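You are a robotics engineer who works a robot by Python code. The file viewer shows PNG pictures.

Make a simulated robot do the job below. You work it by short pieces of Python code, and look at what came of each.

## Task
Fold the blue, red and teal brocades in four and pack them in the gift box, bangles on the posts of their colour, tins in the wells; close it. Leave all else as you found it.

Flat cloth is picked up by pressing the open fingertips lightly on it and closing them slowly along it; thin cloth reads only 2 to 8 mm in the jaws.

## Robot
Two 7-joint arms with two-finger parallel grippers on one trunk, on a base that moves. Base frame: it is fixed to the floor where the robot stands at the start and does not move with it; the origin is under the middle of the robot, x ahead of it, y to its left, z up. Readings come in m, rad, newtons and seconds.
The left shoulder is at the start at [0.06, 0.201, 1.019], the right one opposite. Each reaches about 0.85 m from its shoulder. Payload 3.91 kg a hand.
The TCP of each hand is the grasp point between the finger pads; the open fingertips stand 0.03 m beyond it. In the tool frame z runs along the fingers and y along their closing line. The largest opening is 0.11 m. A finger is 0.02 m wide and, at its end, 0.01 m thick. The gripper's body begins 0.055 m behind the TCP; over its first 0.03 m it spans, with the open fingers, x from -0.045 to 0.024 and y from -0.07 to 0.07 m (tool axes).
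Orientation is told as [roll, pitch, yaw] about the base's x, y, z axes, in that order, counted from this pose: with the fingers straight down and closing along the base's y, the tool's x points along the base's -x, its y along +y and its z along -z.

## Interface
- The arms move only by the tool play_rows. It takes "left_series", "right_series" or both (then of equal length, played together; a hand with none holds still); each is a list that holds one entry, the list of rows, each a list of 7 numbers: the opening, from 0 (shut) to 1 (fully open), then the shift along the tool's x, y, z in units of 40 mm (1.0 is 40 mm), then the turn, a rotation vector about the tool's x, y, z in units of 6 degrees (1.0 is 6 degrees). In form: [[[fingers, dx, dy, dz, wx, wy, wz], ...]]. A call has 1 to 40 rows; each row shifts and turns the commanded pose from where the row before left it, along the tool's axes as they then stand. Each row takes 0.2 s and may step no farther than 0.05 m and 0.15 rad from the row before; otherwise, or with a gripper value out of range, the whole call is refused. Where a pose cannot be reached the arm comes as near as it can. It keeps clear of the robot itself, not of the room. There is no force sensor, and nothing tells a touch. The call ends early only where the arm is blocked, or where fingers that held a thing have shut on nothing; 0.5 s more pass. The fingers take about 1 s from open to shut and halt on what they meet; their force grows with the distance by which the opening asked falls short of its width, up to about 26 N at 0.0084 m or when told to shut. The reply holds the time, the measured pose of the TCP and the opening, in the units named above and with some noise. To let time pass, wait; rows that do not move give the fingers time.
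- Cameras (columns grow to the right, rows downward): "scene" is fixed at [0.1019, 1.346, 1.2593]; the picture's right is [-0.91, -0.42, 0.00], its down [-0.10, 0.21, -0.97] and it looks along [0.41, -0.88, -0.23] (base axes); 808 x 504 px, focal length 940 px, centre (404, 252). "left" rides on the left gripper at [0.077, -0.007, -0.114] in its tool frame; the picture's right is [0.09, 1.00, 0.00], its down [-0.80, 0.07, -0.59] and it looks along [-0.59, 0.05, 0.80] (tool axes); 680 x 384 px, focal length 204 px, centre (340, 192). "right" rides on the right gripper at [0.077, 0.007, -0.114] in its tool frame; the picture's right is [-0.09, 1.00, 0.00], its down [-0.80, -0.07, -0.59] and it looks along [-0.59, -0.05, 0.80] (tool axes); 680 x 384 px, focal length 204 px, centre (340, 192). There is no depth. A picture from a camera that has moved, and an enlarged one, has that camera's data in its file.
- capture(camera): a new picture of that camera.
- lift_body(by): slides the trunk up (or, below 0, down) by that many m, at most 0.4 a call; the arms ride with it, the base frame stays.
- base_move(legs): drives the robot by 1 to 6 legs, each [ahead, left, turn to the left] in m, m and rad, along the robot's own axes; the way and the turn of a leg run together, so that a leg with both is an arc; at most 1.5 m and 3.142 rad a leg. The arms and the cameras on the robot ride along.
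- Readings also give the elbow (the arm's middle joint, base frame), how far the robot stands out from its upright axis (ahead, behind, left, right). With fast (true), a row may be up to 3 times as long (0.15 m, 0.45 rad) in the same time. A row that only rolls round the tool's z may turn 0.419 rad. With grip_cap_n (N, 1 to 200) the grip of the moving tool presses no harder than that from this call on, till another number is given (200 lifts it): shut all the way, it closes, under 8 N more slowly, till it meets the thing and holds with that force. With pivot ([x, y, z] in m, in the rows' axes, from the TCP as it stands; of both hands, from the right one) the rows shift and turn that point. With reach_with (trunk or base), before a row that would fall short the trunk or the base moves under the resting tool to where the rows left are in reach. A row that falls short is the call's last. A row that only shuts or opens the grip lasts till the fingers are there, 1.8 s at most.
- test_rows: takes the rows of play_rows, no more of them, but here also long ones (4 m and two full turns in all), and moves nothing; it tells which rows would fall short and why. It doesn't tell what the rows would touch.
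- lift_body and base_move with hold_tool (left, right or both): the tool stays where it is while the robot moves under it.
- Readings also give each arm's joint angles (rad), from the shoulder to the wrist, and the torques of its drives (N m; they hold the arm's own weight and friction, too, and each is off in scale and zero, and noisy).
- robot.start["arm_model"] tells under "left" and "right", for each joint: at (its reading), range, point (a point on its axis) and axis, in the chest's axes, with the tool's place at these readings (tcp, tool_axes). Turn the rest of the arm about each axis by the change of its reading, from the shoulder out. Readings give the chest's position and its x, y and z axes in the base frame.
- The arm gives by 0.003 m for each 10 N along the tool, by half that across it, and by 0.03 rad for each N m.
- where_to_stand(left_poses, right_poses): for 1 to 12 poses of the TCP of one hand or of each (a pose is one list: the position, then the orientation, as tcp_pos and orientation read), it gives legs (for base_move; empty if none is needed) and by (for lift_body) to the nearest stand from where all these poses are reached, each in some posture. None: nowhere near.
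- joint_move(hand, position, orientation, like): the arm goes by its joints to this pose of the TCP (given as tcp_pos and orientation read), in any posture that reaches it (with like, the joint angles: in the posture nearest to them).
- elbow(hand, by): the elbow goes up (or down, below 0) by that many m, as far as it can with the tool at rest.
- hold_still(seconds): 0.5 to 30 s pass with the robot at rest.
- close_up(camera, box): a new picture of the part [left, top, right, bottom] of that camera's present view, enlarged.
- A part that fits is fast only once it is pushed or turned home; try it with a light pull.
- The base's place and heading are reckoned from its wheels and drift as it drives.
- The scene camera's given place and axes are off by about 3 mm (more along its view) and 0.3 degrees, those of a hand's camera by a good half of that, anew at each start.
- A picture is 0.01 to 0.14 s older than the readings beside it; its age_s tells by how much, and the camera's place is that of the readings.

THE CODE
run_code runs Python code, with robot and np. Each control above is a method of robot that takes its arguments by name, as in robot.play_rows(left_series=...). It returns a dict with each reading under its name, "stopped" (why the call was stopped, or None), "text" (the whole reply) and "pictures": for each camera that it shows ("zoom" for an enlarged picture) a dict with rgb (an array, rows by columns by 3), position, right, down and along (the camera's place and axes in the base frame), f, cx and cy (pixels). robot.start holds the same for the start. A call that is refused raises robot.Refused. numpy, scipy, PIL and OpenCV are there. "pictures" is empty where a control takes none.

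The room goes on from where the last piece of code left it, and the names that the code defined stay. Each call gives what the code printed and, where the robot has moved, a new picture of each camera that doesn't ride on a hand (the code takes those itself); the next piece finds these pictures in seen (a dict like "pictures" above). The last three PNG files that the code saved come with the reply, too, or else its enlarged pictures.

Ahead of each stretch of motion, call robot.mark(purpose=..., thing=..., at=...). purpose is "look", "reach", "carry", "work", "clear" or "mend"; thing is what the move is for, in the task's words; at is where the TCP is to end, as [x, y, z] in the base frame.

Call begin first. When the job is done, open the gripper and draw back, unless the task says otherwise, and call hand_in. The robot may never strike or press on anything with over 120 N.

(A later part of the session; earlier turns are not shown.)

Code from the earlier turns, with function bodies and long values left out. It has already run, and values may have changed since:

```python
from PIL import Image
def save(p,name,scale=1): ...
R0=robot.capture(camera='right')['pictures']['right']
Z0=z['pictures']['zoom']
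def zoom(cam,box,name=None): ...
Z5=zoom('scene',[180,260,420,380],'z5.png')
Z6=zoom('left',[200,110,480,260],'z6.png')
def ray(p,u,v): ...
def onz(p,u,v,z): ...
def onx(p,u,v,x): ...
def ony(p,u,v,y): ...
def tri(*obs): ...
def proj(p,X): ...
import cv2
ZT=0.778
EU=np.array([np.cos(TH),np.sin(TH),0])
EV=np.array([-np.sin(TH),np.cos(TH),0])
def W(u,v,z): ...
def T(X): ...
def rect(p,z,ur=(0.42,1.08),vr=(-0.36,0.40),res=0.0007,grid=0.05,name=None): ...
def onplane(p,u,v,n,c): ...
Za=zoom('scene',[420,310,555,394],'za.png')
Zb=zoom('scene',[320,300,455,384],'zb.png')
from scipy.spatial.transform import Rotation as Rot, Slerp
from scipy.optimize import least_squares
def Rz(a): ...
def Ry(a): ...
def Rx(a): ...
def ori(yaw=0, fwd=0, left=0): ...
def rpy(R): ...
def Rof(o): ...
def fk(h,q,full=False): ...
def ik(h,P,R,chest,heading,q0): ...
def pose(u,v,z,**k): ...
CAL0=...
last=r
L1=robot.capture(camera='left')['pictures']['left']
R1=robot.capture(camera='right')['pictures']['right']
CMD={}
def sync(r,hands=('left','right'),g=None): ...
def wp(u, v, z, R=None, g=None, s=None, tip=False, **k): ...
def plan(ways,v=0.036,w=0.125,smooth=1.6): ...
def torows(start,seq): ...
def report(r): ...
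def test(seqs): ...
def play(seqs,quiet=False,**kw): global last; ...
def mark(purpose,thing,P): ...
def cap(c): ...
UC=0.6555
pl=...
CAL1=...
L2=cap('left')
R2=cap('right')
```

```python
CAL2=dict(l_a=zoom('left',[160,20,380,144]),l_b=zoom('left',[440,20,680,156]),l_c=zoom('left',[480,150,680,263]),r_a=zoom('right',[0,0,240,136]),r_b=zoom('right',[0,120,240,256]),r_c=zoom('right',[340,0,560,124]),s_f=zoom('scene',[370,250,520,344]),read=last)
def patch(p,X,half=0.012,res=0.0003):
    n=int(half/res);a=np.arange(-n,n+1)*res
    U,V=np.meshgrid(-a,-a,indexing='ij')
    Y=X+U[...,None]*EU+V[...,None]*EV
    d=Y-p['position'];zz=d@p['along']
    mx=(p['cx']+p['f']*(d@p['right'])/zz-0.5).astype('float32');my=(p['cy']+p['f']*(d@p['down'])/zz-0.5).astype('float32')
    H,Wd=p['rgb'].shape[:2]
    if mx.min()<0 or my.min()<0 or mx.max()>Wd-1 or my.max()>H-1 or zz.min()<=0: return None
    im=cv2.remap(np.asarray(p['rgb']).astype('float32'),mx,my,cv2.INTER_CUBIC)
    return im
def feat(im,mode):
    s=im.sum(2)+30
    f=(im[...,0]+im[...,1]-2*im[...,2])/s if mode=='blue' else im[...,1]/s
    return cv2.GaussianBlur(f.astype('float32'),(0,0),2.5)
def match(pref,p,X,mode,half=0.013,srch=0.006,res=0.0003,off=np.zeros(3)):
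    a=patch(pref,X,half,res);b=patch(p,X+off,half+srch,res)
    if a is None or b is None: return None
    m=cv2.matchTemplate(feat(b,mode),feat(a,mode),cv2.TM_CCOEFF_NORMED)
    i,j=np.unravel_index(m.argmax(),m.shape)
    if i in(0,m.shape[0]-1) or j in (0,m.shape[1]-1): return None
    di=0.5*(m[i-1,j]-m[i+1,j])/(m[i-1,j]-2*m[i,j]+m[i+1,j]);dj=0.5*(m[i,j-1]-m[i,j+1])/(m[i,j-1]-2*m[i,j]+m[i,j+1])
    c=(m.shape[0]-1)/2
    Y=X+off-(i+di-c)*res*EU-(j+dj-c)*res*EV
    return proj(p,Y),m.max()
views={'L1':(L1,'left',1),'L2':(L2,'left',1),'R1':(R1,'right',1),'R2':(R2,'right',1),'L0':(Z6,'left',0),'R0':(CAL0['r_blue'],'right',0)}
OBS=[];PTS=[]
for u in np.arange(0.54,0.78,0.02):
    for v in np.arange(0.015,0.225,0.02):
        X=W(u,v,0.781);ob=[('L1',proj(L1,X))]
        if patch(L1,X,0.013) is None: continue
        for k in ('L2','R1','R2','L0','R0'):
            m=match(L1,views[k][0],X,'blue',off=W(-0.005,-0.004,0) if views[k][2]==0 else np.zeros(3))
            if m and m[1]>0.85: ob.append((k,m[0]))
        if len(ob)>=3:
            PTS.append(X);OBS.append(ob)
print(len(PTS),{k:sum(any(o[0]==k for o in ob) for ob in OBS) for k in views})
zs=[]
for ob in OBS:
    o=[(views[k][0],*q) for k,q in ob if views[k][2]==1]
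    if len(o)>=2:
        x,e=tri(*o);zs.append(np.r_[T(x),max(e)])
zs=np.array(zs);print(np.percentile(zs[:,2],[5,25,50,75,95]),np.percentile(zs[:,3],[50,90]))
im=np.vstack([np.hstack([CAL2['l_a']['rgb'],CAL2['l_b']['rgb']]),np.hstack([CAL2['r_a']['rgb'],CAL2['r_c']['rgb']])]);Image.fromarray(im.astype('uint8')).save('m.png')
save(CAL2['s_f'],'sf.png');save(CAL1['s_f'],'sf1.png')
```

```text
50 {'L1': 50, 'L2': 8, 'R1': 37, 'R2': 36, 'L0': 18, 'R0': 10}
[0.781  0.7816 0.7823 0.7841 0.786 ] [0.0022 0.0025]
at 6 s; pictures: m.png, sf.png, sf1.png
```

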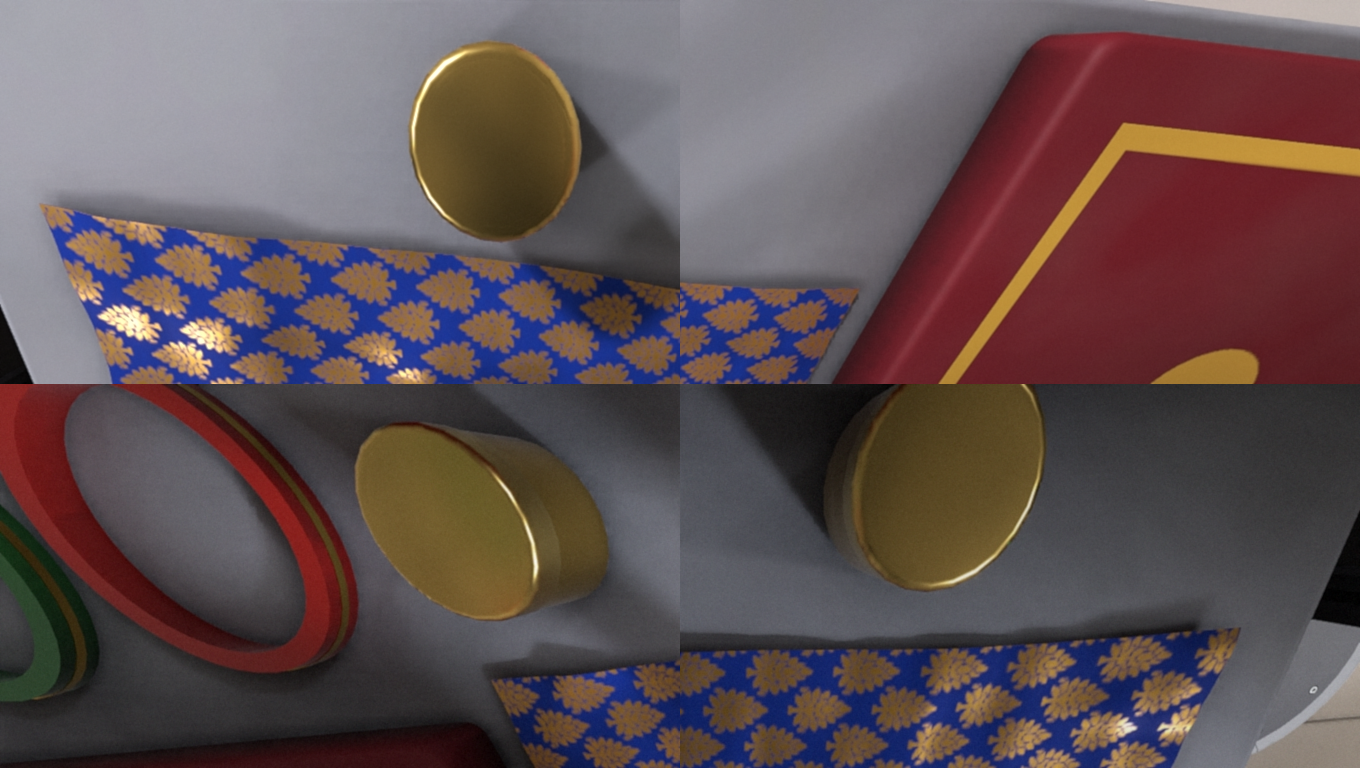

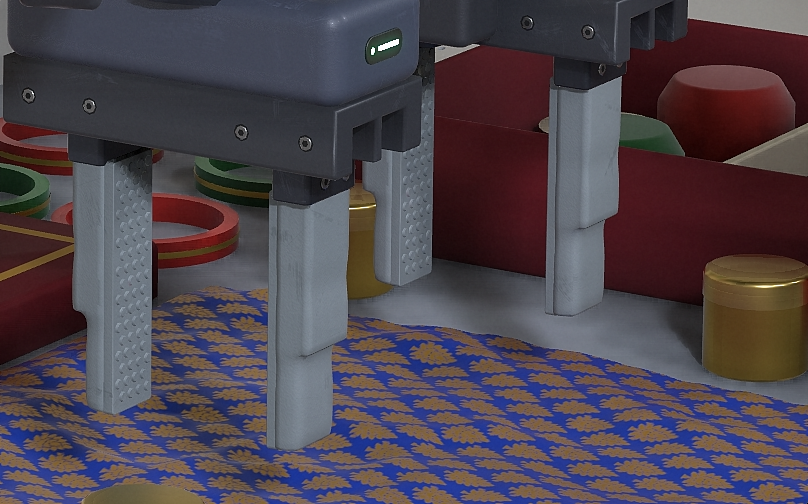

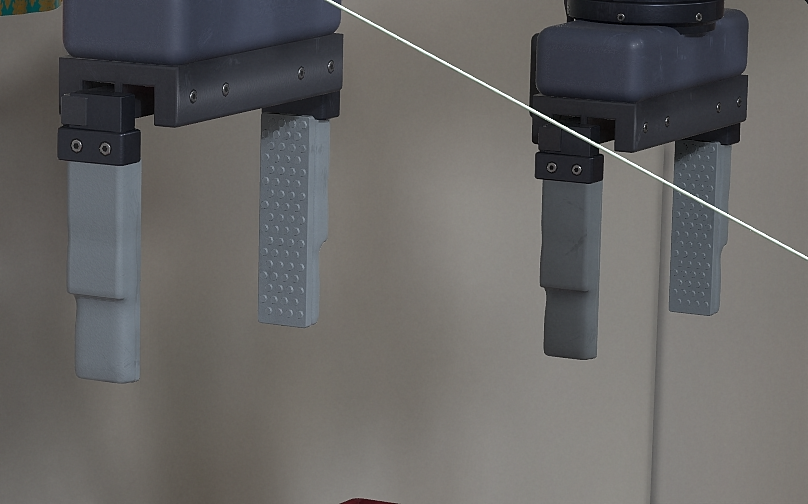

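```python
def goldblob(p,u,v,rad=60):
    im=np.asarray(p['rgb']).astype(float);f=im[...,1]/(im[...,0]+5)
    m=((f>0.55)&(im[...,2]/(im[...,0]+5)<0.55)).astype('uint8')
    n,lab=cv2.connectedComponents(m);k=lab[int(v),int(u)]
    ys,xs=np.nonzero(lab==k);return (xs.mean()+.5,ys.mean()+.5),len(xs)
dA=W(0.895,0.218,0.799);dB=W(0.895,0.085,0.799)
MAN=[] # each: (X0,[(pic,cam,epoch,(u,v),sigma)])
def dot(X,lst):
    ob=[]
    for p,c,e,uv in lst:
        q,n=goldblob(p,*uv);print(c,uv,np.round(q,1),n);ob.append((p,c,e,q,0.4))
    MAN.append((X,ob))
dot(dA,[(L2,'left',1,(620,160)),(R1,'right',1,(600,228)),(Z5,'scene',1,(340,233))])
dot(dB,[(L2,'left',1,(526,253)),(R1,'right',1,(526,232)),(R2,'right',1,(114,211)),(Z5,'scene',1,(503,173))])
MAN.append((W(.52,.238,.782),[(CAL2['l_a'],'left',1,(40,204),1),(L1,'left',1,(438,15),.7),(Za,'scene',1,(317,388),2),(Z6,'left',0,(380,153),1)]))
MAN.append((W(.79,.233,.782),[(CAL2['l_b'],'left',1,(178,288),1),(L1,'left',1,(386.5,187.5),.7),(Zb,'scene',1,(29,238),2)]))
MAN.append((W(.52,0,.782),[(CAL2['r_c'],'right',1,(561,244),1),(Za,'scene',1,(760,116),2),(Z6,'left',0,(57,83),1)]))
MAN.append((W(.81,.27,.799),[(CAL2['l_b'],'left',1,(443,123),1),(Z5,'scene',1,(381,296),1.5),(L1,'left',1,(408.5,205),1)]))
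MAN.append((W(.81,.02,.799),[(R2,'right',1,(147.5,148),.7),(Z5,'scene',1,(700,168),1.5),(L1,'left',1,(278.5,196),1)]))
MAN.append((W(.49,.30,.778),[(Z0,'scene',1,(499,382),1.5),(Z6,'left',0,(469,142),1),(R0,'right',0,(670,142.5),.7)]))
FIX=[]
def tipc(r,h,x,y): return np.array(r[h+'_tcp_pos'])+Rof(r[h+'_orientation'])@np.array([x,y,0.03])
r2=CAL2['read'];r1=CAL1['read']
for X,uv in [(tipc(r2,'left',.01,.025),(113,414)),(tipc(r2,'left',-.01,.025),(150,398)),(tipc(r2,'left',.01,-.025),(268,446)),(tipc(r2,'right',-.01,-.025),(399,286)),(tipc(r2,'right',.01,-.025),(431,272)),(tipc(r2,'right',-.01,.025),(546,313))]: FIX.append((X,CAL2['s_f'],uv))
for X,uv in [(tipc(r1,'left',-.01,-.055),(259,323)),(tipc(r1,'left',.01,-.055),(305,327)),(tipc(r1,'right',-.01,-.055),(670,312)),(tipc(r1,'right',.01,-.055),(711,316))]: FIX.append((X,CAL1['s_f'],uv))
ALL=list(MAN)+[(X,[(views[k][0],views[k][1],views[k][2],q,0.35*views[k][0]['f']/204) for k,q in ob]) for X,ob in zip(PTS,OBS)]
def corr(p,c6,odo=None,pose6=None):
    A=np.array([p['right'],p['down'],p['along']],float).T
    U_,_,Vt=np.linalg.svd(A);A=U_@Vt
    pos=np.array(p['position'])+A@c6[:3];A=A@Rot.from_rotvec(c6[3:]).as_matrix()
    if pose6 is not None:
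        pos=pos+pose6[:3];A=Rot.from_rotvec(pose6[3:]).as_matrix()@A
    if odo is not None:
        Ro=Rz(np.degrees(odo[2]));c=np.array([0.2,0,0]);pos=Ro@(pos-c)+c+np.array([odo[0],odo[1],0]);A=Ro@A
    q=dict(p);q.update(position=pos,right=A[:,0],down=A[:,1],along=A[:,2]);return q
keyof=lambda p:tuple(np.round(p['position'],2))
keys=sorted({keyof(o[0]) for X,ob in ALL for o in ob if o[1]!='scene'})
def unpack(x): return dict(scene=x[0:6],left=x[6:12],right=x[12:18]),x[18:21],{k:x[21+6*i:27+6*i] for i,k in enumerate(keys)},x[21+6*len(keys):].reshape(-1,3)
def resid(x):
    C,odo,PP,Xs=unpack(x);cache={};res=[]
    def g(p,c,e):
        if id(p) not in cache: cache[id(p)]=corr(p,C[c],odo if e==0 else None,PP[keyof(p)] if c!='scene' else None)
        return cache[id(p)]
    for X,(X0,ob) in zip(Xs,ALL):
        for p,c,e,uv,s in ob: res+=list((proj(g(p,c,e),X)-uv)/s)
    for X,p,uv in FIX: res+=list((proj(g(p,'scene',1),X)-uv)/3.)
    res+=list(C['scene']/np.r_[.008,.008,.01,.008,.008,.008])
    for c in('left','right'): res+=list(C[c]/np.r_[.0015,.0015,.002,.003,.003,.003])
    res+=list(odo/np.r_[.008,.008,.008])
    for k in keys: res+=list(PP[k]/np.r_[.0006,.0006,.0006,.0015,.0015,.0015])
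    return np.array(res)
x0=np.r_[np.zeros(21+6*len(keys)),np.array([a[0] for a in ALL]).ravel()]
s=least_squares(resid,x0,loss='soft_l1',x_scale=0.001,max_nfev=25)
C,odo,PP,Xs=unpack(s.x);print('rms',np.sqrt((s.fun**2).mean()));print(C,odo);print(PP)
print(np.array([T(x) for x in Xs[:len(MAN)]]));print(np.percentile(Xs[len(MAN):,2],[2,10,25,50,75,95]))
```

```text
left (620, 160) [620.3 159.9] 1040
right (600, 228) [600.1 228.5] 206
scene (340, 233) [340.8 233.6] 1009
left (526, 253) [525.9 253.7] 380
right (526, 232) [526.4 233. ] 203
right (114, 211) [114.2 211.2] 619
scene (503, 173) [503.5 173.2] 844
rms 0.5236684572797092
{'scene': array([-0.0027, -0.0008, -0.    ,  0.0001, -0.0029, -0.0025]), 'left': array([-0.0007, -0.0012,  0.    , -0.0008, -0.0006,  0.0008]), 'right': array([-0.0006,  0.0012,  0.0029, -0.0014, -0.0001, -0.0009])} [ 0.0038 -0.0006 -0.0006]
{(np.float64(0.35), np.float64(0.11), np.float64(1.12)): array([ 0.0003, -0.0002,  0.0001, -0.0003, -0.0007, -0.0001]), (np.float64(0.36), np.float64(-0.25), np.float64(1.07)): array([-0.0001,  0.0002,  0.0002,  0.0006, -0.0002, -0.0001]), (np.float64(0.53), np.float64(-0.32), np.float64(1.07)): array([ 0.0006,  0.0001,  0.    ,  0.0003, -0.0009,  0.0008]), (np.float64(0.57), np.float64(0.04), np.float64(1.12)): array([ 0.0002,  0.0002, -0.0001, -0.0001, -0.0004,  0.001 ]), (np.float64(0.63), np.float64(-0.14), np.float64(0.96)): array([ 0.0012, -0.0002, -0.0002, -0.0003, -0.0015, -0.0002]), (np.float64(0.68), np.float64(0.18), np.float64(0.96)): array([-0.0001,  0.0027, -0.0001,  0.0005, -0.0005, -0.0016])}
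[[ 0.8948  0.2148  0.7995]
 [ 0.8958  0.0834  0.7986]
 [ 0.5194  0.2386  0.7803]
 [ 0.7894  0.2334  0.7812]
 [ 0.5165 -0.0025  0.7832]
 [ 0.8145  0.2796  0.8001]
 [ 0.8138  0.0193  0.7998]
 [ 0.4952  0.3026  0.7781]]
[0.7798 0.7804 0.7808 0.7812 0.7818 0.7828]
at 6 s; pictures: none, as the robot has not moved
```

```python
def fix(p,c): return corr(p,C[c])
def capc(c): return fix(cap(c),c)
def zoomc(c,box,name=None): return fix(zoom(c,box,name),c)
def jac(h,r):
    q=np.array(r[h+'_joint angles']);Rc=np.array(r['chest axes']).T
    Rc=Rz(np.degrees(r['robot x, y, heading'][2]))
    p0,R0_=fk(h,q);J=np.zeros((6,7))
    for i in range(7):
        dq=q.copy();dq[i]+=1e-5;p,R=fk(h,dq);J[:3,i]=Rc@(p-p0)/1e-5;J[3:,i]=Rc@Rot.from_matrix(R@R0_.T).as_rotvec()/1e-5
    return J
def force(h,r,ref):
    J=jac(h,r);dt=np.array(r[h+'_joint torques'])-np.array(ref[h+'_joint torques'])
    F=np.linalg.lstsq(J[:3].T,dt,rcond=None)[0];return T(-F).round(1)   # force on the tool
mark('reach','blue brocade',W(UC,0.196,0.8085))
def both(z,g=None,u=UC,s=0.012,**k): return {'left':[wp(u,0.196,z,tip=True,yaw=-90,g=g,s=s,**k)],'right':[wp(u,0.036,z,tip=True,yaw=90,g=g,s=s,**k)]}
ra=play(plan(both(0.7835)))
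rb=play(plan(both(0.778,s=0.004)))
print(force('left',rb,ra),force('right',rb,ra))
zoom('scene',[370,270,520,364],'s.png')
```

```text
t 7.4 stopped None
  left tcp [0.6543 0.1965 0.814 ] tip [0.6544 0.1965 0.784 ] err mm [-1.2  0.5  0.5] rot [-0.    -0.002  0.   ] w 0.0502
     q [0.026, 0.698, 0.073, 1.873, -0.654, 0.689, -1.004] tq [-4.62, -12.01, 2.57, -2.13, -0.09, -0.09, -0.02]
  right tcp [0.6545 0.0366 0.8141] tip [0.6545 0.0366 0.7841] err mm [-1.   0.6  0.6] rot [-0.002  0.    -0.   ] w 0.0502
     q [-0.147, 1.068, 0.536, 1.611, -0.977, 1.009, -0.363] tq [-5.21, -15.79, 5.3, -3.06, -0.12, -0.11, -0.19]
  chest [0.2067, -0.0228, 1.0189]
t 8.4 stopped None
  left tcp [0.655  0.1965 0.8106] tip [0.655  0.1965 0.7806] err mm [-0.5  0.5  2.6] rot [-0.    -0.002 -0.002] w 0.0502
     q [0.028, 0.709, 0.07, 1.868, -0.658, 0.684, -1.004] tq [-3.62, -10.03, 2.57, -2.53, 0.01, -0.14, -0.06]
  right tcp [0.6544 0.0366 0.811 ] tip [0.6544 0.0366 0.781 ] err mm [-1.1  0.6  3. ] rot [-0.002  0.    -0.   ] w 0.0502
     q [-0.147, 1.075, 0.531, 1.611, -0.981, 1.002, -0.361] tq [-4.37, -13.83, 4.84, -3.06, -0.02, -0.07, -0.26]
  chest [0.2062, -0.0229, 1.0191]
[-2.6  0.4  6.5] [-1.1 -1.   5. ]
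at 8 s; pictures: scene, s.png
```

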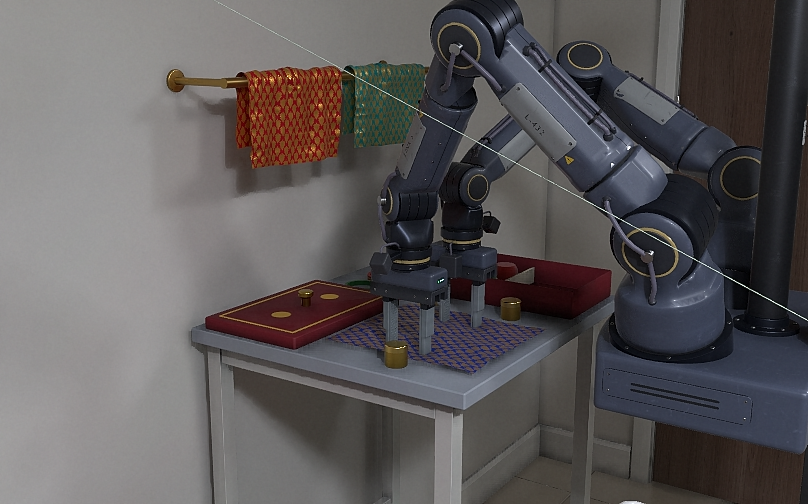

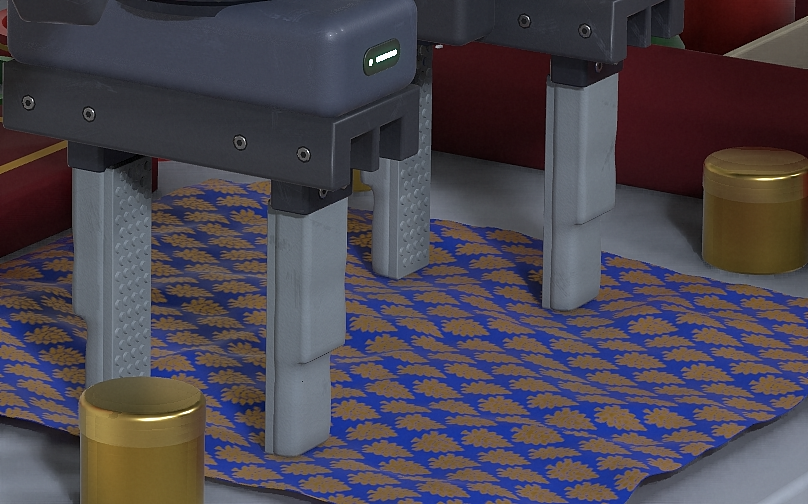

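```python
def grip(hs,gs,**kw):
    return play({h:[dict(P=CMD[h]['P'],R=CMD[h]['R'],g=g) for g in gs] for h in hs},**kw)
mark('work','blue brocade',W(UC,0.196,0.8085))
rc=grip(['left','right'],[0.043,0.036,0.029,0.022,0.015,0.0])
print(force('left',rc,ra),force('right',rc,ra))
zoom('scene',[330,270,560,390],'s.png')
a=zoomc('left',[160,60,520,264],'l.png');b=zoomc('right',[160,60,520,264],'r.png')
```

```text
t 11.1 stopped None
  left tcp [0.6552 0.1965 0.8106] tip [0.6552 0.1964 0.7806] err mm [-0.3  0.5  2.6] rot [-0.002  0.    -0.002] w 0.0022
     q [0.031, 0.709, 0.073, 1.866, -0.654, 0.684, -1.007] tq [-4.44, -9.95, 2.12, -2.32, -0.04, -0.09, 0.0]
  right tcp [0.6547 0.0365 0.811 ] tip [0.6546 0.0365 0.781 ] err mm [-0.8  0.5  3. ] rot [ 0.002  0.002 -0.001] w 0.0022
     q [-0.143, 1.075, 0.532, 1.609, -0.979, 1.0, -0.365] tq [-4.33, -14.35, 4.59, -2.75, -0.11, -0.13, -0.13]
  chest [0.2061, -0.0228, 1.0189]
[-2.1  0.7  6.1] [-0.6  0.   3.9]
at 11 s; pictures: scene, s.png, l.png, r.png
```

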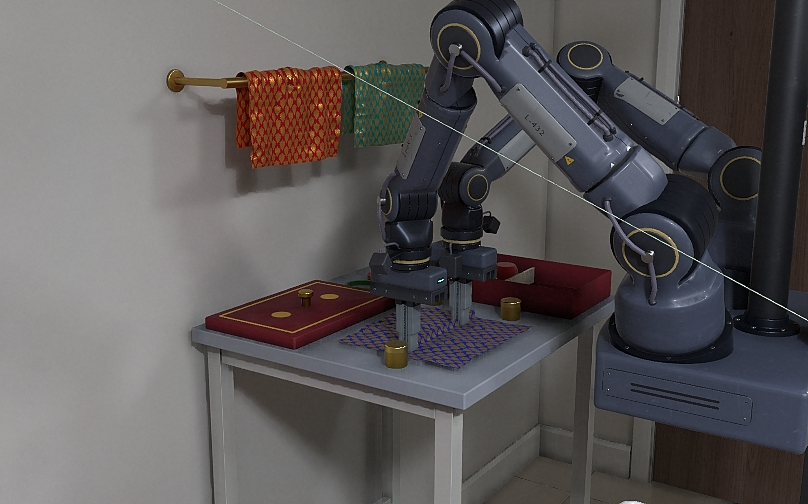

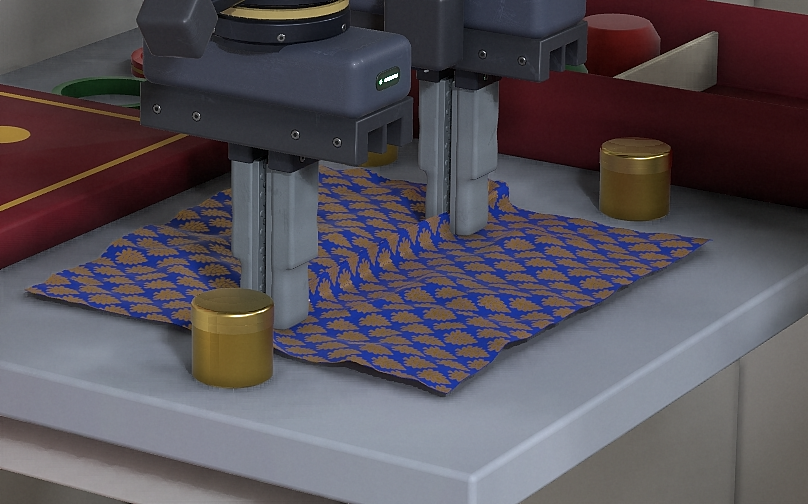

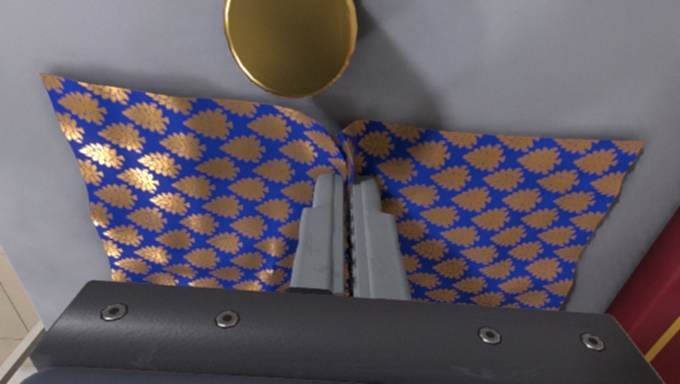

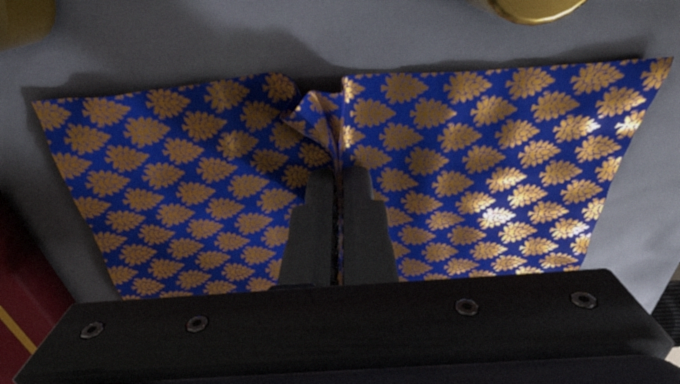

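```python
def two(pts,vl=0.196,vr=0.036):
    # pts: (u,z,fwd,g,s) of the fingertips
    return {'left':[wp(u,vl,z,tip=True,yaw=-90,fwd=f,g=g,s=s) for u,z,f,g,s in pts],'right':[wp(u,vr,z,tip=True,yaw=90,fwd=f,g=g,s=s) for u,z,f,g,s in pts]}
pl=plan(two([(UC,0.83,0,0,0.018),(0.68,0.885,5,0,0.02),(0.72,0.915,12,0,0.02)]))
mark('work','blue brocade',pl['left'][-1]['P'])
r=play(pl)
zoom('scene',[300,200,580,390],'s.png')
a=zoomc('left',[160,60,520,264],'l.png');b=zoomc('right',[160,60,520,264],'r.png')
```

```text
t 14.2 stopped None
  left tcp [0.7127 0.1966 0.945 ] tip [0.719  0.1965 0.9157] err mm [-1.1  0.6  0.7] rot [-0.003 -0.001 -0.004] w 0.0022
     q [-0.014, 0.475, 0.159, 1.731, -0.597, 0.86, -1.082] tq [-4.28, -10.86, 2.46, -4.37, -0.25, -0.18, -0.03]
  right tcp [0.7128 0.0364 0.9454] tip [0.719  0.0362 0.9161] err mm [-1.   0.4  1.1] rot [-0.005 -0.001  0.002] w 0.0022
     q [-0.204, 0.869, 0.599, 1.475, -0.962, 1.166, -0.459] tq [-4.77, -15.02, 4.73, -4.45, -0.43, -0.12, -0.15]
  chest [0.2065, -0.0228, 1.0181]
at 15 s; pictures: scene, s.png, l.png, r.png
```

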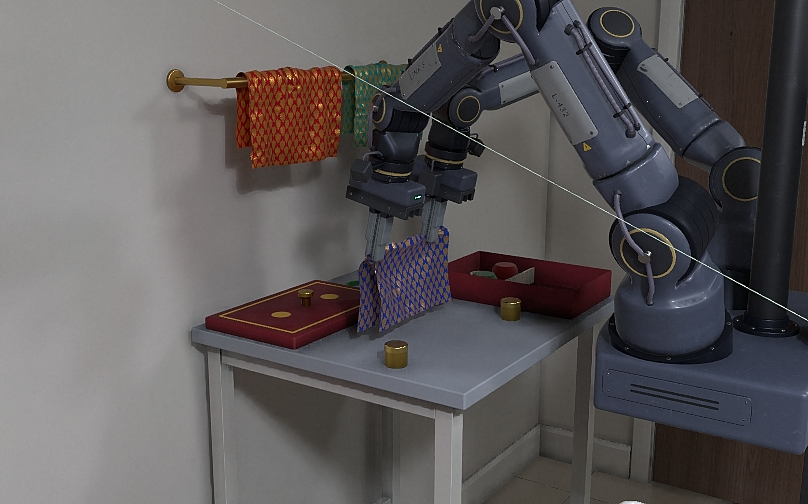

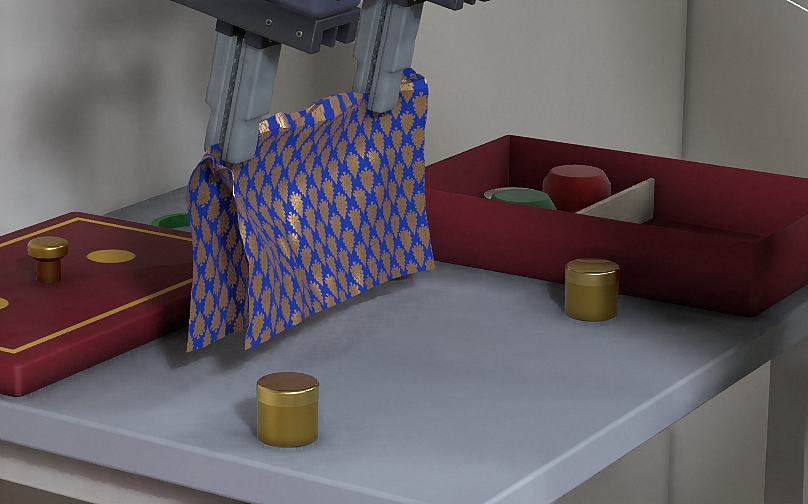

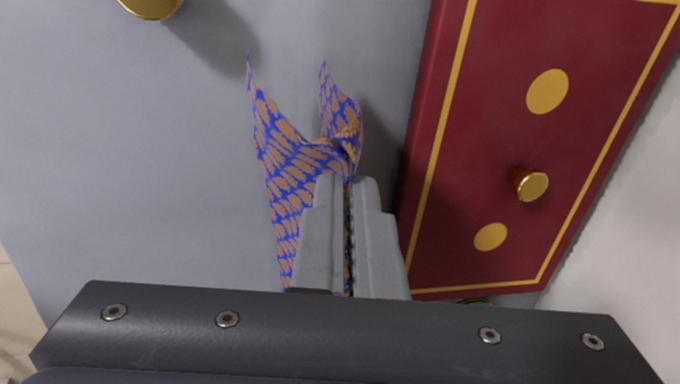

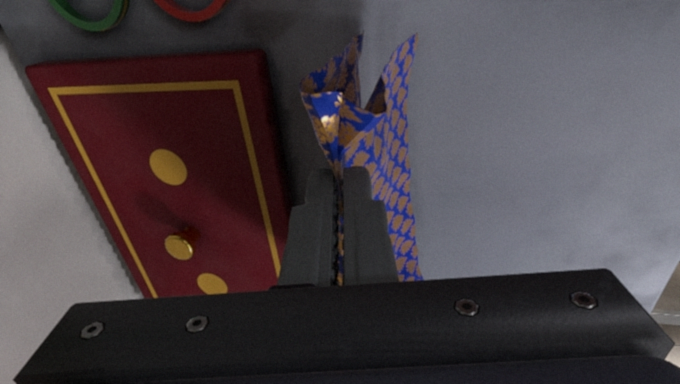

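```python
pl=plan(two([(0.705,0.895,14,0,0.015),(0.655,0.85,19,0,0.016),(0.605,0.803,25,0,0.016),(0.582,0.791,27,0,0.012)]))
t=test(pl)
if 'every row' in t['text']:
    mark('work','blue brocade',pl['left'][-1]['P'])
    r=play(pl)
    zoom('scene',[330,260,560,390],'s.png')
    a=zoomc('left',[160,60,620,320],'l.png');b=zoomc('right',[60,60,520,320],'r.png')
```

```text
test: 15 rows; every row is in reach
t 18.1 stopped None
  left tcp [0.5671 0.1965 0.8179] tip [0.5807 0.1964 0.7912] err mm [-1.3  0.5  0.2] rot [-0.002  0.001  0.   ] w 0.0022
     q [-0.026, 0.543, 0.0, 2.496, -2.416, 0.501, 0.771] tq [-3.37, -7.52, 1.35, -0.66, -0.12, 0.32, -0.11]
  right tcp [0.568  0.0362 0.8189] tip [0.5816 0.0361 0.7922] err mm [-0.4  0.2  1.2] rot [-0.004  0.001  0.002] w 0.0022
     q [-0.476, 0.927, 0.36, 2.147, -1.686, 0.841, 0.654] tq [-2.54, -12.19, 3.92, -2.93, -0.24, 0.27, -0.27]
  chest [0.206, -0.0226, 1.0189]
at 18 s; pictures: scene, s.png, l.png, r.png
```

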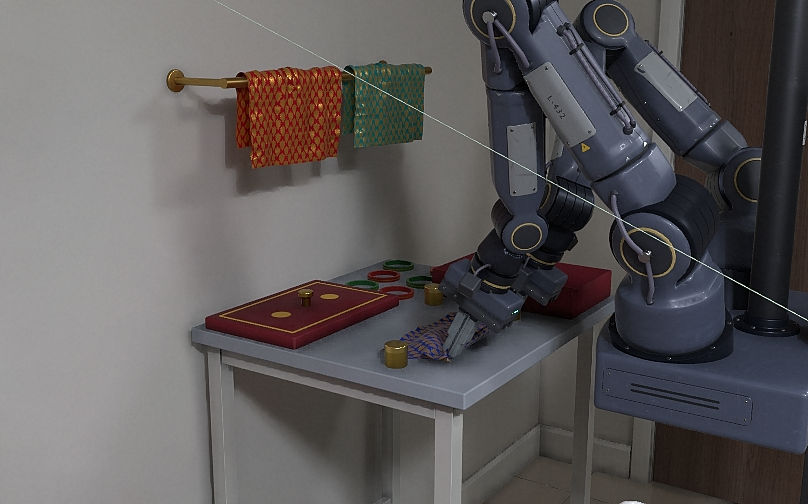

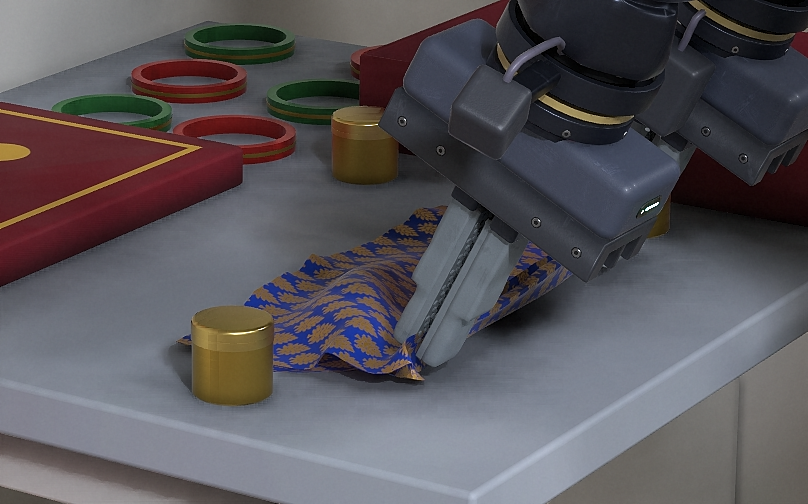

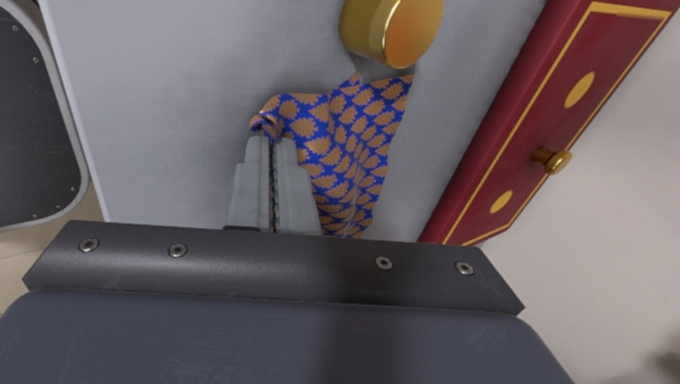

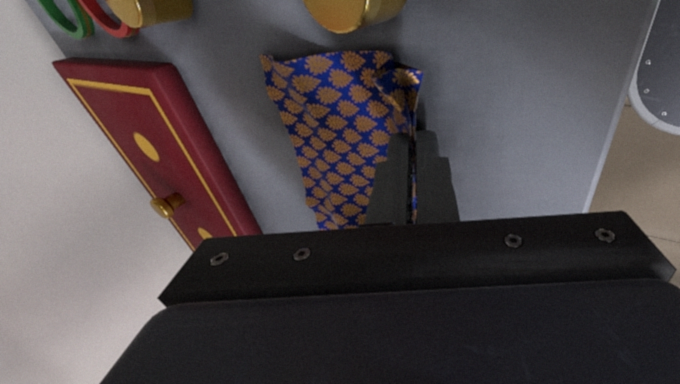

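```python
a=zoomc('left',[300,80,460,230],'l.png');b=zoomc('right',[210,80,370,220],'r.png');s_=zoomc('scene',[370,305,505,375],'s.png')
save(a,'l.png',2);save(b,'r.png',2)
```

```text
at 18 s; pictures: s.png, l.png, r.png
```

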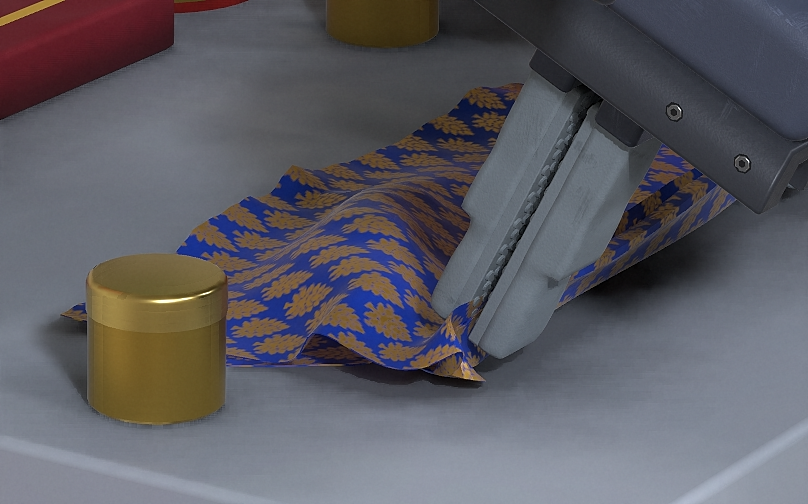

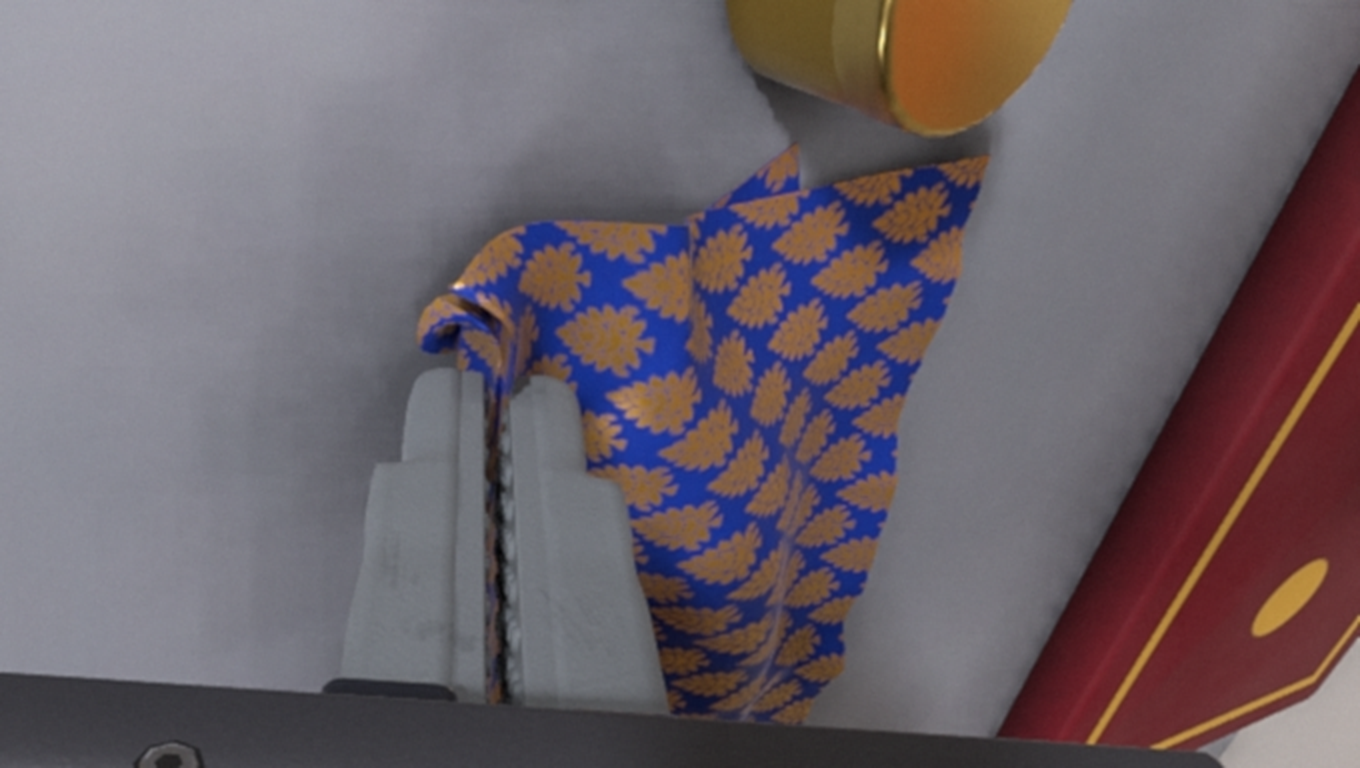

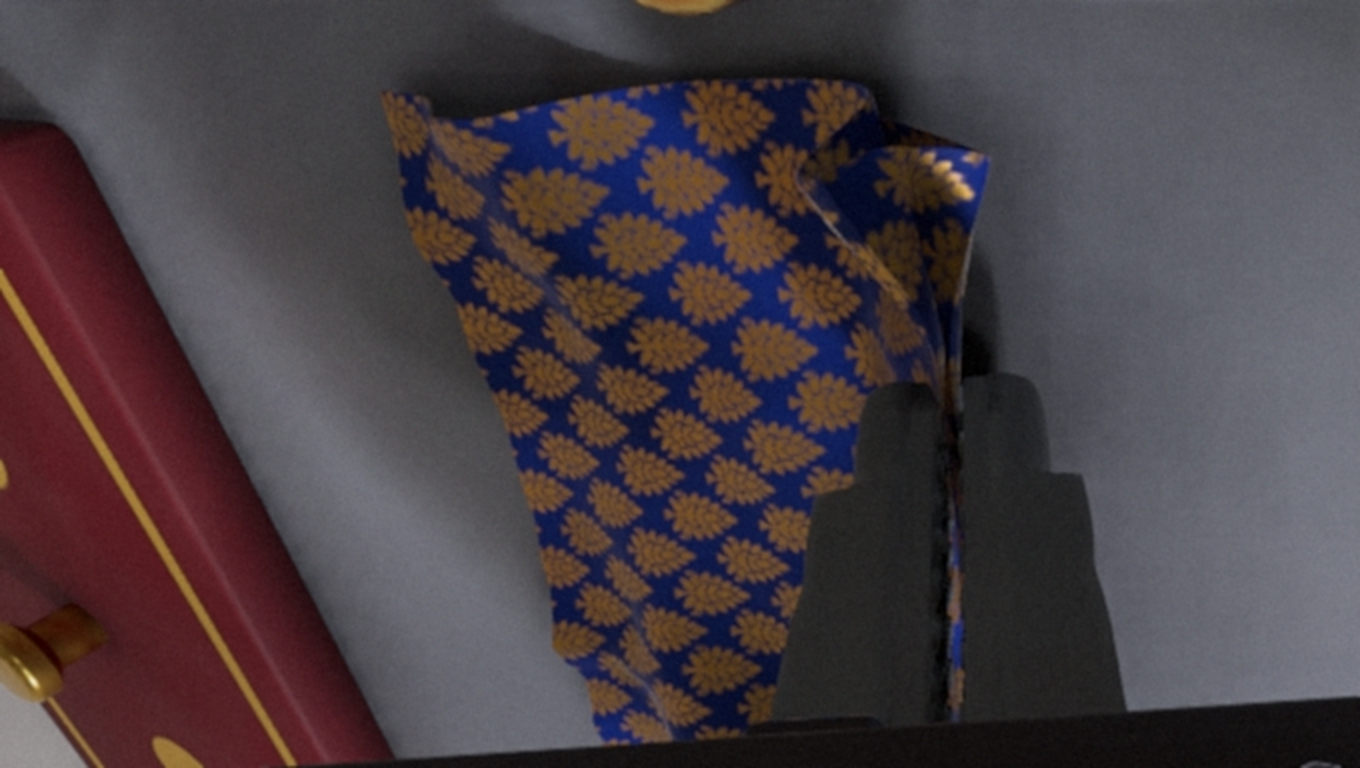

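```python
print('top left corner',[T(x) if i==0 else x for i,x in enumerate(tri((a,494,78.5),(s_,60,314)))])
print('low left corner',T(onz(a,398.5,71.5,0.781)),'edge',T(onz(a,357,102,0.781)),T(onz(a,400.5,95,0.781)),T(onz(s_,226,365,0.781)),T(onz(s_,350,365,0.781)))
print('top right corner',[T(x) if i==0 else x for i,x in enumerate(tri((b,191,45),(s_,470,88)))],T(onz(b,191,45,0.782)))
print('edge hump',[T(x) if i==0 else x for i,x in enumerate(tri((a,345,113),(s_,318,335)))])
print('fold end',[T(x) if i==0 else x for i,x in enumerate(tri((a,228,143),(s_,485,380)))])
print('hump top',T(onplane(s_,385,180,EV,0.15)),T(onplane(s_,385,180,EV,0.12)),T(onplane(s_,385,180,EV,0.18)))
full=zoomc('left',[280,60,680,286],'l.png');save(full,'l.png',2)
full2=zoomc('right',[100,60,500,286],'r.png');save(full2,'r.png',2)
```

```text
top left corner [array([0.6844, 0.231 , 0.783 ]), [0.0003, 0.0003]]
low left corner [0.6397 0.2346 0.781 ] edge [0.6252 0.2256 0.781 ] [0.6434 0.2268 0.781 ] [0.6309 0.2352 0.781 ] [0.6052 0.2181 0.781 ]
top right corner [array([ 0.7006, -0.0036,  0.7778]), [0.003, 0.003]] [ 0.6901 -0.0053  0.782 ]
edge hump [array([0.6109, 0.2262, 0.7911]), [0.0014, 0.0014]]
fold end [array([0.5721, 0.2168, 0.785 ]), [0.0047, 0.0047]]
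hump top [0.6371 0.15   0.8052] [0.6555 0.12   0.7938] [0.6188 0.18   0.8166]
at 18 s; pictures: l.png, r.png
```

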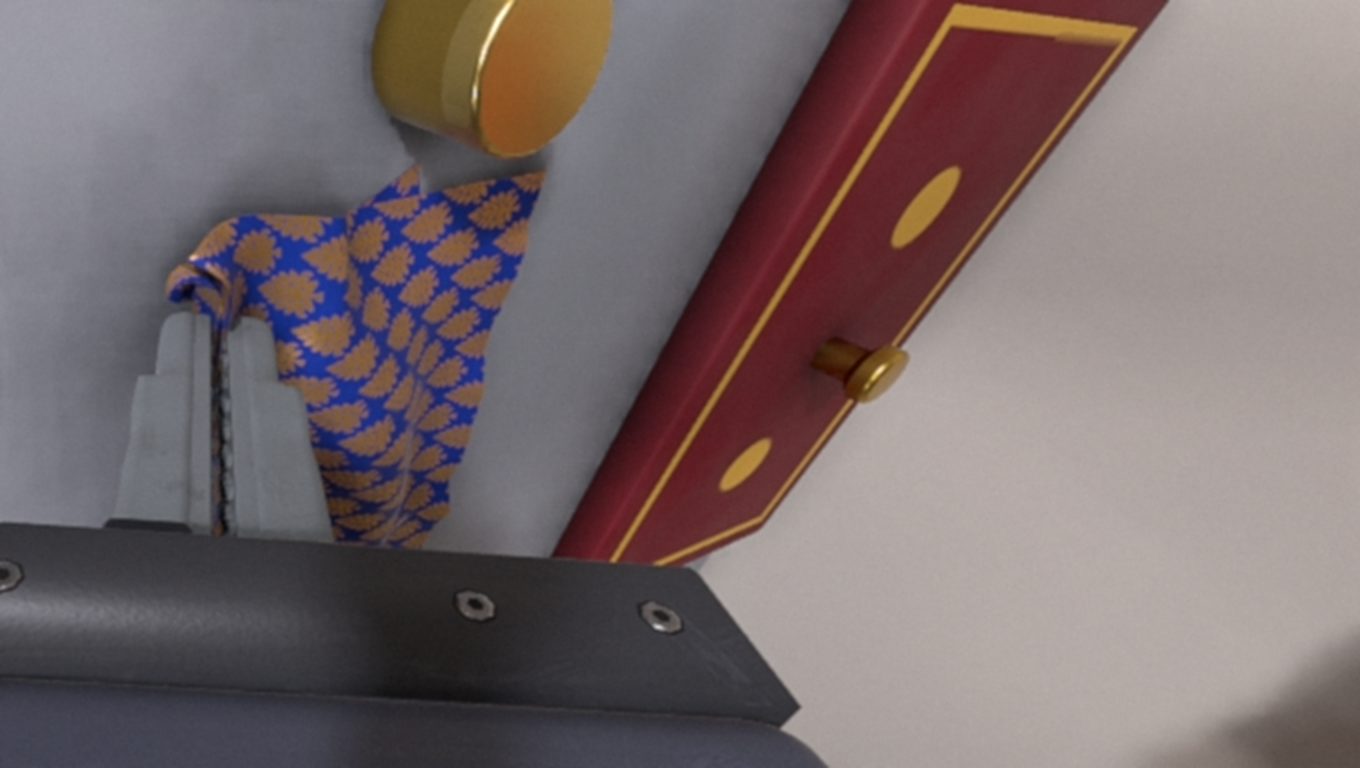

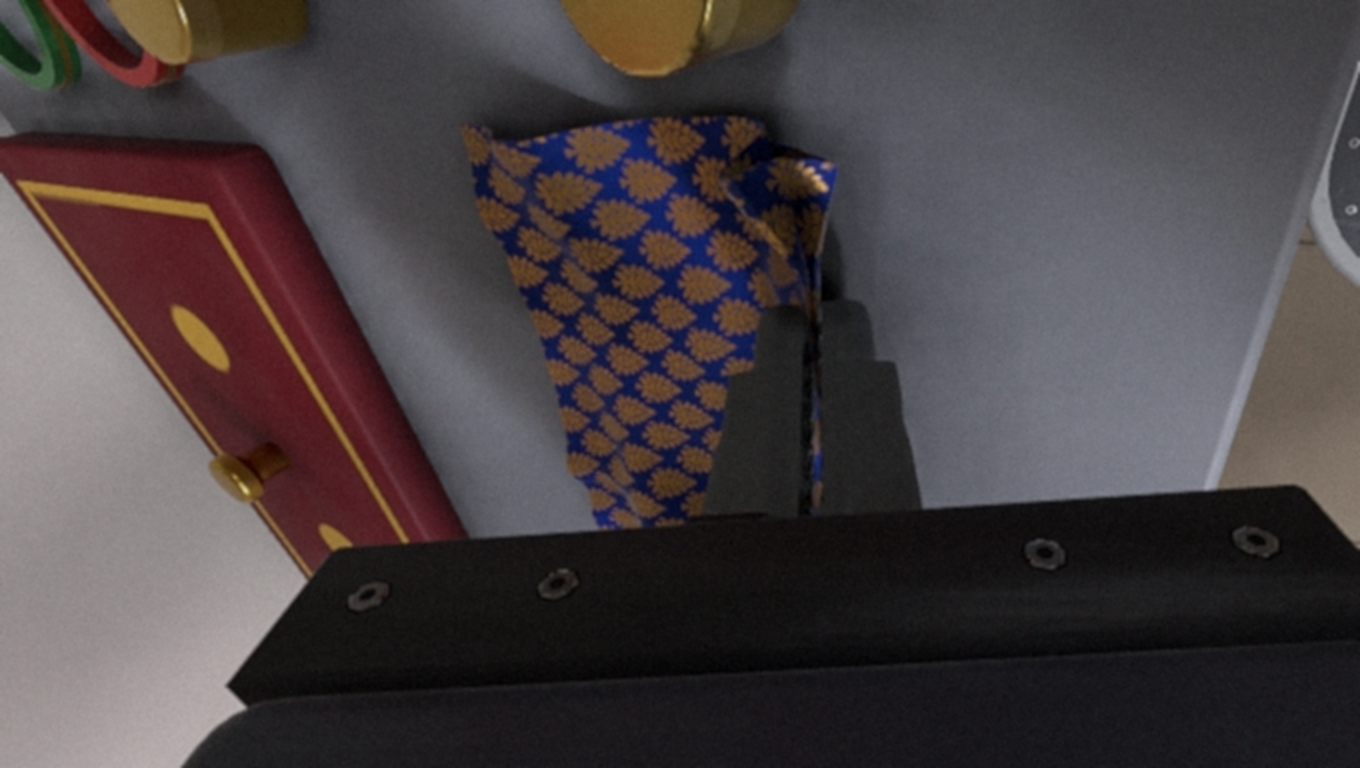

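```python
plA=plan(two([(0.575,0.85,15,0,0.022),(0.545,0.905,0,0,0.022),(0.485,0.905,-12,0,0.02),(0.468,0.865,-18,0,0.016)]))
t=test(plA)
plAB=plan(two([(0.575,0.85,15,0,0.022),(0.545,0.905,0,0,0.022),(0.485,0.905,-12,0,0.02),(0.468,0.865,-18,0,0.016),(0.50,0.835,-24,0,0.016),(0.56,0.805,-28,0,0.018),(0.60,0.793,-30,0,0.018),(0.645,0.791,-30,0,0.016)]))
t=test(plAB)
for h in ('left','right'):
    q=np.array(last[h+'_joint angles'])
    for k in plAB[h][::3]:
        q,e,pts=ik(h,k['P'],k['R'],np.array(last['chest position']),-0.149,q);print(h,T(k['P']),round(e,4),q.round(2),T(pts[3]).round(2))
```

```text
test: 13 rows; every row is in reach
test: 25 rows; every row is in reach
left [0.5682 0.196  0.8249] 0.0 [-0.09  0.51 -0.05  2.47 -2.31  0.43  0.68] [0.43 0.3  1.3 ]
left [0.5638 0.196  0.8859] 0.0001 [ 0.26  0.31  0.45  2.32 -1.01  0.61 -0.58] [0.36 0.34 1.31]
left [0.5339 0.196  0.9342] 0.0 [ 0.32  0.23  0.57  2.18 -0.55  0.98 -0.96] [0.34 0.35 1.32]
left [0.4872 0.196  0.9226] 0.0 [ 0.33  0.26  0.57  2.22 -0.46  1.09 -0.99] [0.35 0.35 1.32]
left [0.4894 0.196  0.8827] 0.0 [ 0.32  0.44  0.5   2.19 -0.53  1.07 -0.94] [0.4  0.36 1.29]
left [0.5287 0.196  0.8542] 0.0 [ 0.3   0.64  0.44  2.   -0.57  1.15 -0.96] [0.46 0.36 1.25]
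left [0.5762 0.196  0.8314] 0.0 [ 0.28  0.8   0.41  1.79 -0.58  1.25 -1.01] [0.5  0.35 1.22]
left [0.6256 0.196  0.8186] 0.0 [ 0.25  0.93  0.39  1.56 -0.58  1.36 -1.07] [0.53 0.34 1.19]
left [0.66  0.196 0.817] 0.0 [ 0.23  1.    0.39  1.4  -0.58  1.44 -1.11] [0.54 0.33 1.17]
right [0.5682 0.036  0.8249] 0.0 [-0.46  0.91  0.37  2.14 -1.63  0.83  0.59] [ 0.5  -0.15  1.26]
right [0.5638 0.036  0.8859] 0.0 [-0.25  0.79  0.64  2.02 -1.15  0.96  0.08] [ 0.5  -0.22  1.26]
right [0.5339 0.036  0.9342] 0.0 [-0.13  0.77  0.84  1.9  -0.79  1.18 -0.17] [ 0.5  -0.25  1.26]
right [0.4872 0.036  0.9226] 0.0 [-0.09  0.82  0.88  1.94 -0.66  1.2  -0.18] [ 0.51 -0.25  1.24]
right [0.4894 0.036  0.8827] 0.0 [-0.06  0.95  0.82  1.91 -0.67  1.18 -0.23] [ 0.54 -0.24  1.21]
right [0.5287 0.036  0.8542] 0.0 [-0.02  1.08  0.77  1.74 -0.68  1.25 -0.36] [ 0.56 -0.24  1.17]
right [0.5762 0.036  0.8314] 0.0 [-0.01  1.19  0.73  1.54 -0.69  1.35 -0.49] [ 0.58 -0.23  1.14]
right [0.6256 0.036  0.8186] 0.0 [-0.02  1.29  0.71  1.3  -0.69  1.47 -0.61] [ 0.59 -0.22  1.11]
right [0.66  0.036 0.817] 0.0 [-0.05  1.34  0.7   1.14 -0.7   1.55 -0.69] [ 0.59 -0.21  1.1 ]
at 18 s; pictures: scene
```

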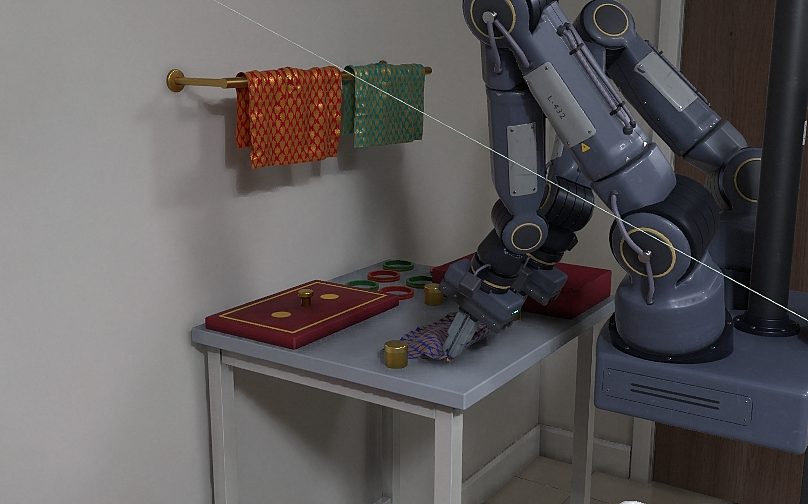

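```python
plA=plan(two([(0.575,0.85,15,0,0.022),(0.545,0.905,0,0,0.022),(0.478,0.903,-12,0,0.02),(0.466,0.868,-18,0,0.016)]))
mark('mend','blue brocade',plA['left'][-1]['P'])
r=play(plA)
zoom('scene',[430,240,640,400],'s.png')
a=zoomc('left',[160,60,520,264],'l.png');b=zoomc('right',[160,60,520,264],'r.png')
```

```text
t 21.4 stopped None
  left tcp [0.4739 0.1967 0.8963] tip [0.4647 0.1967 0.8677] err mm [-1.3  0.7 -0.2] rot [-0.002 -0.002  0.   ] w 0.0022
     q [-0.129, 0.293, 0.005, 2.255, -0.346, 0.991, -1.131] tq [-2.79, -6.71, 1.58, -2.34, -0.07, 0.37, -0.03]
  right tcp [0.4744 0.0364 0.8973] tip [0.4652 0.0365 0.8687] err mm [-0.8  0.4  0.8] rot [ 0.002 -0.002 -0.001] w 0.0022
     q [-0.155, 0.836, 0.75, 1.96, -0.579, 1.112, -0.248] tq [-3.52, -12.4, 4.98, -2.83, 0.13, 0.15, -0.13]
  chest [0.2058, -0.0227, 1.0188]
at 22 s; pictures: scene, s.png, l.png, r.png
```

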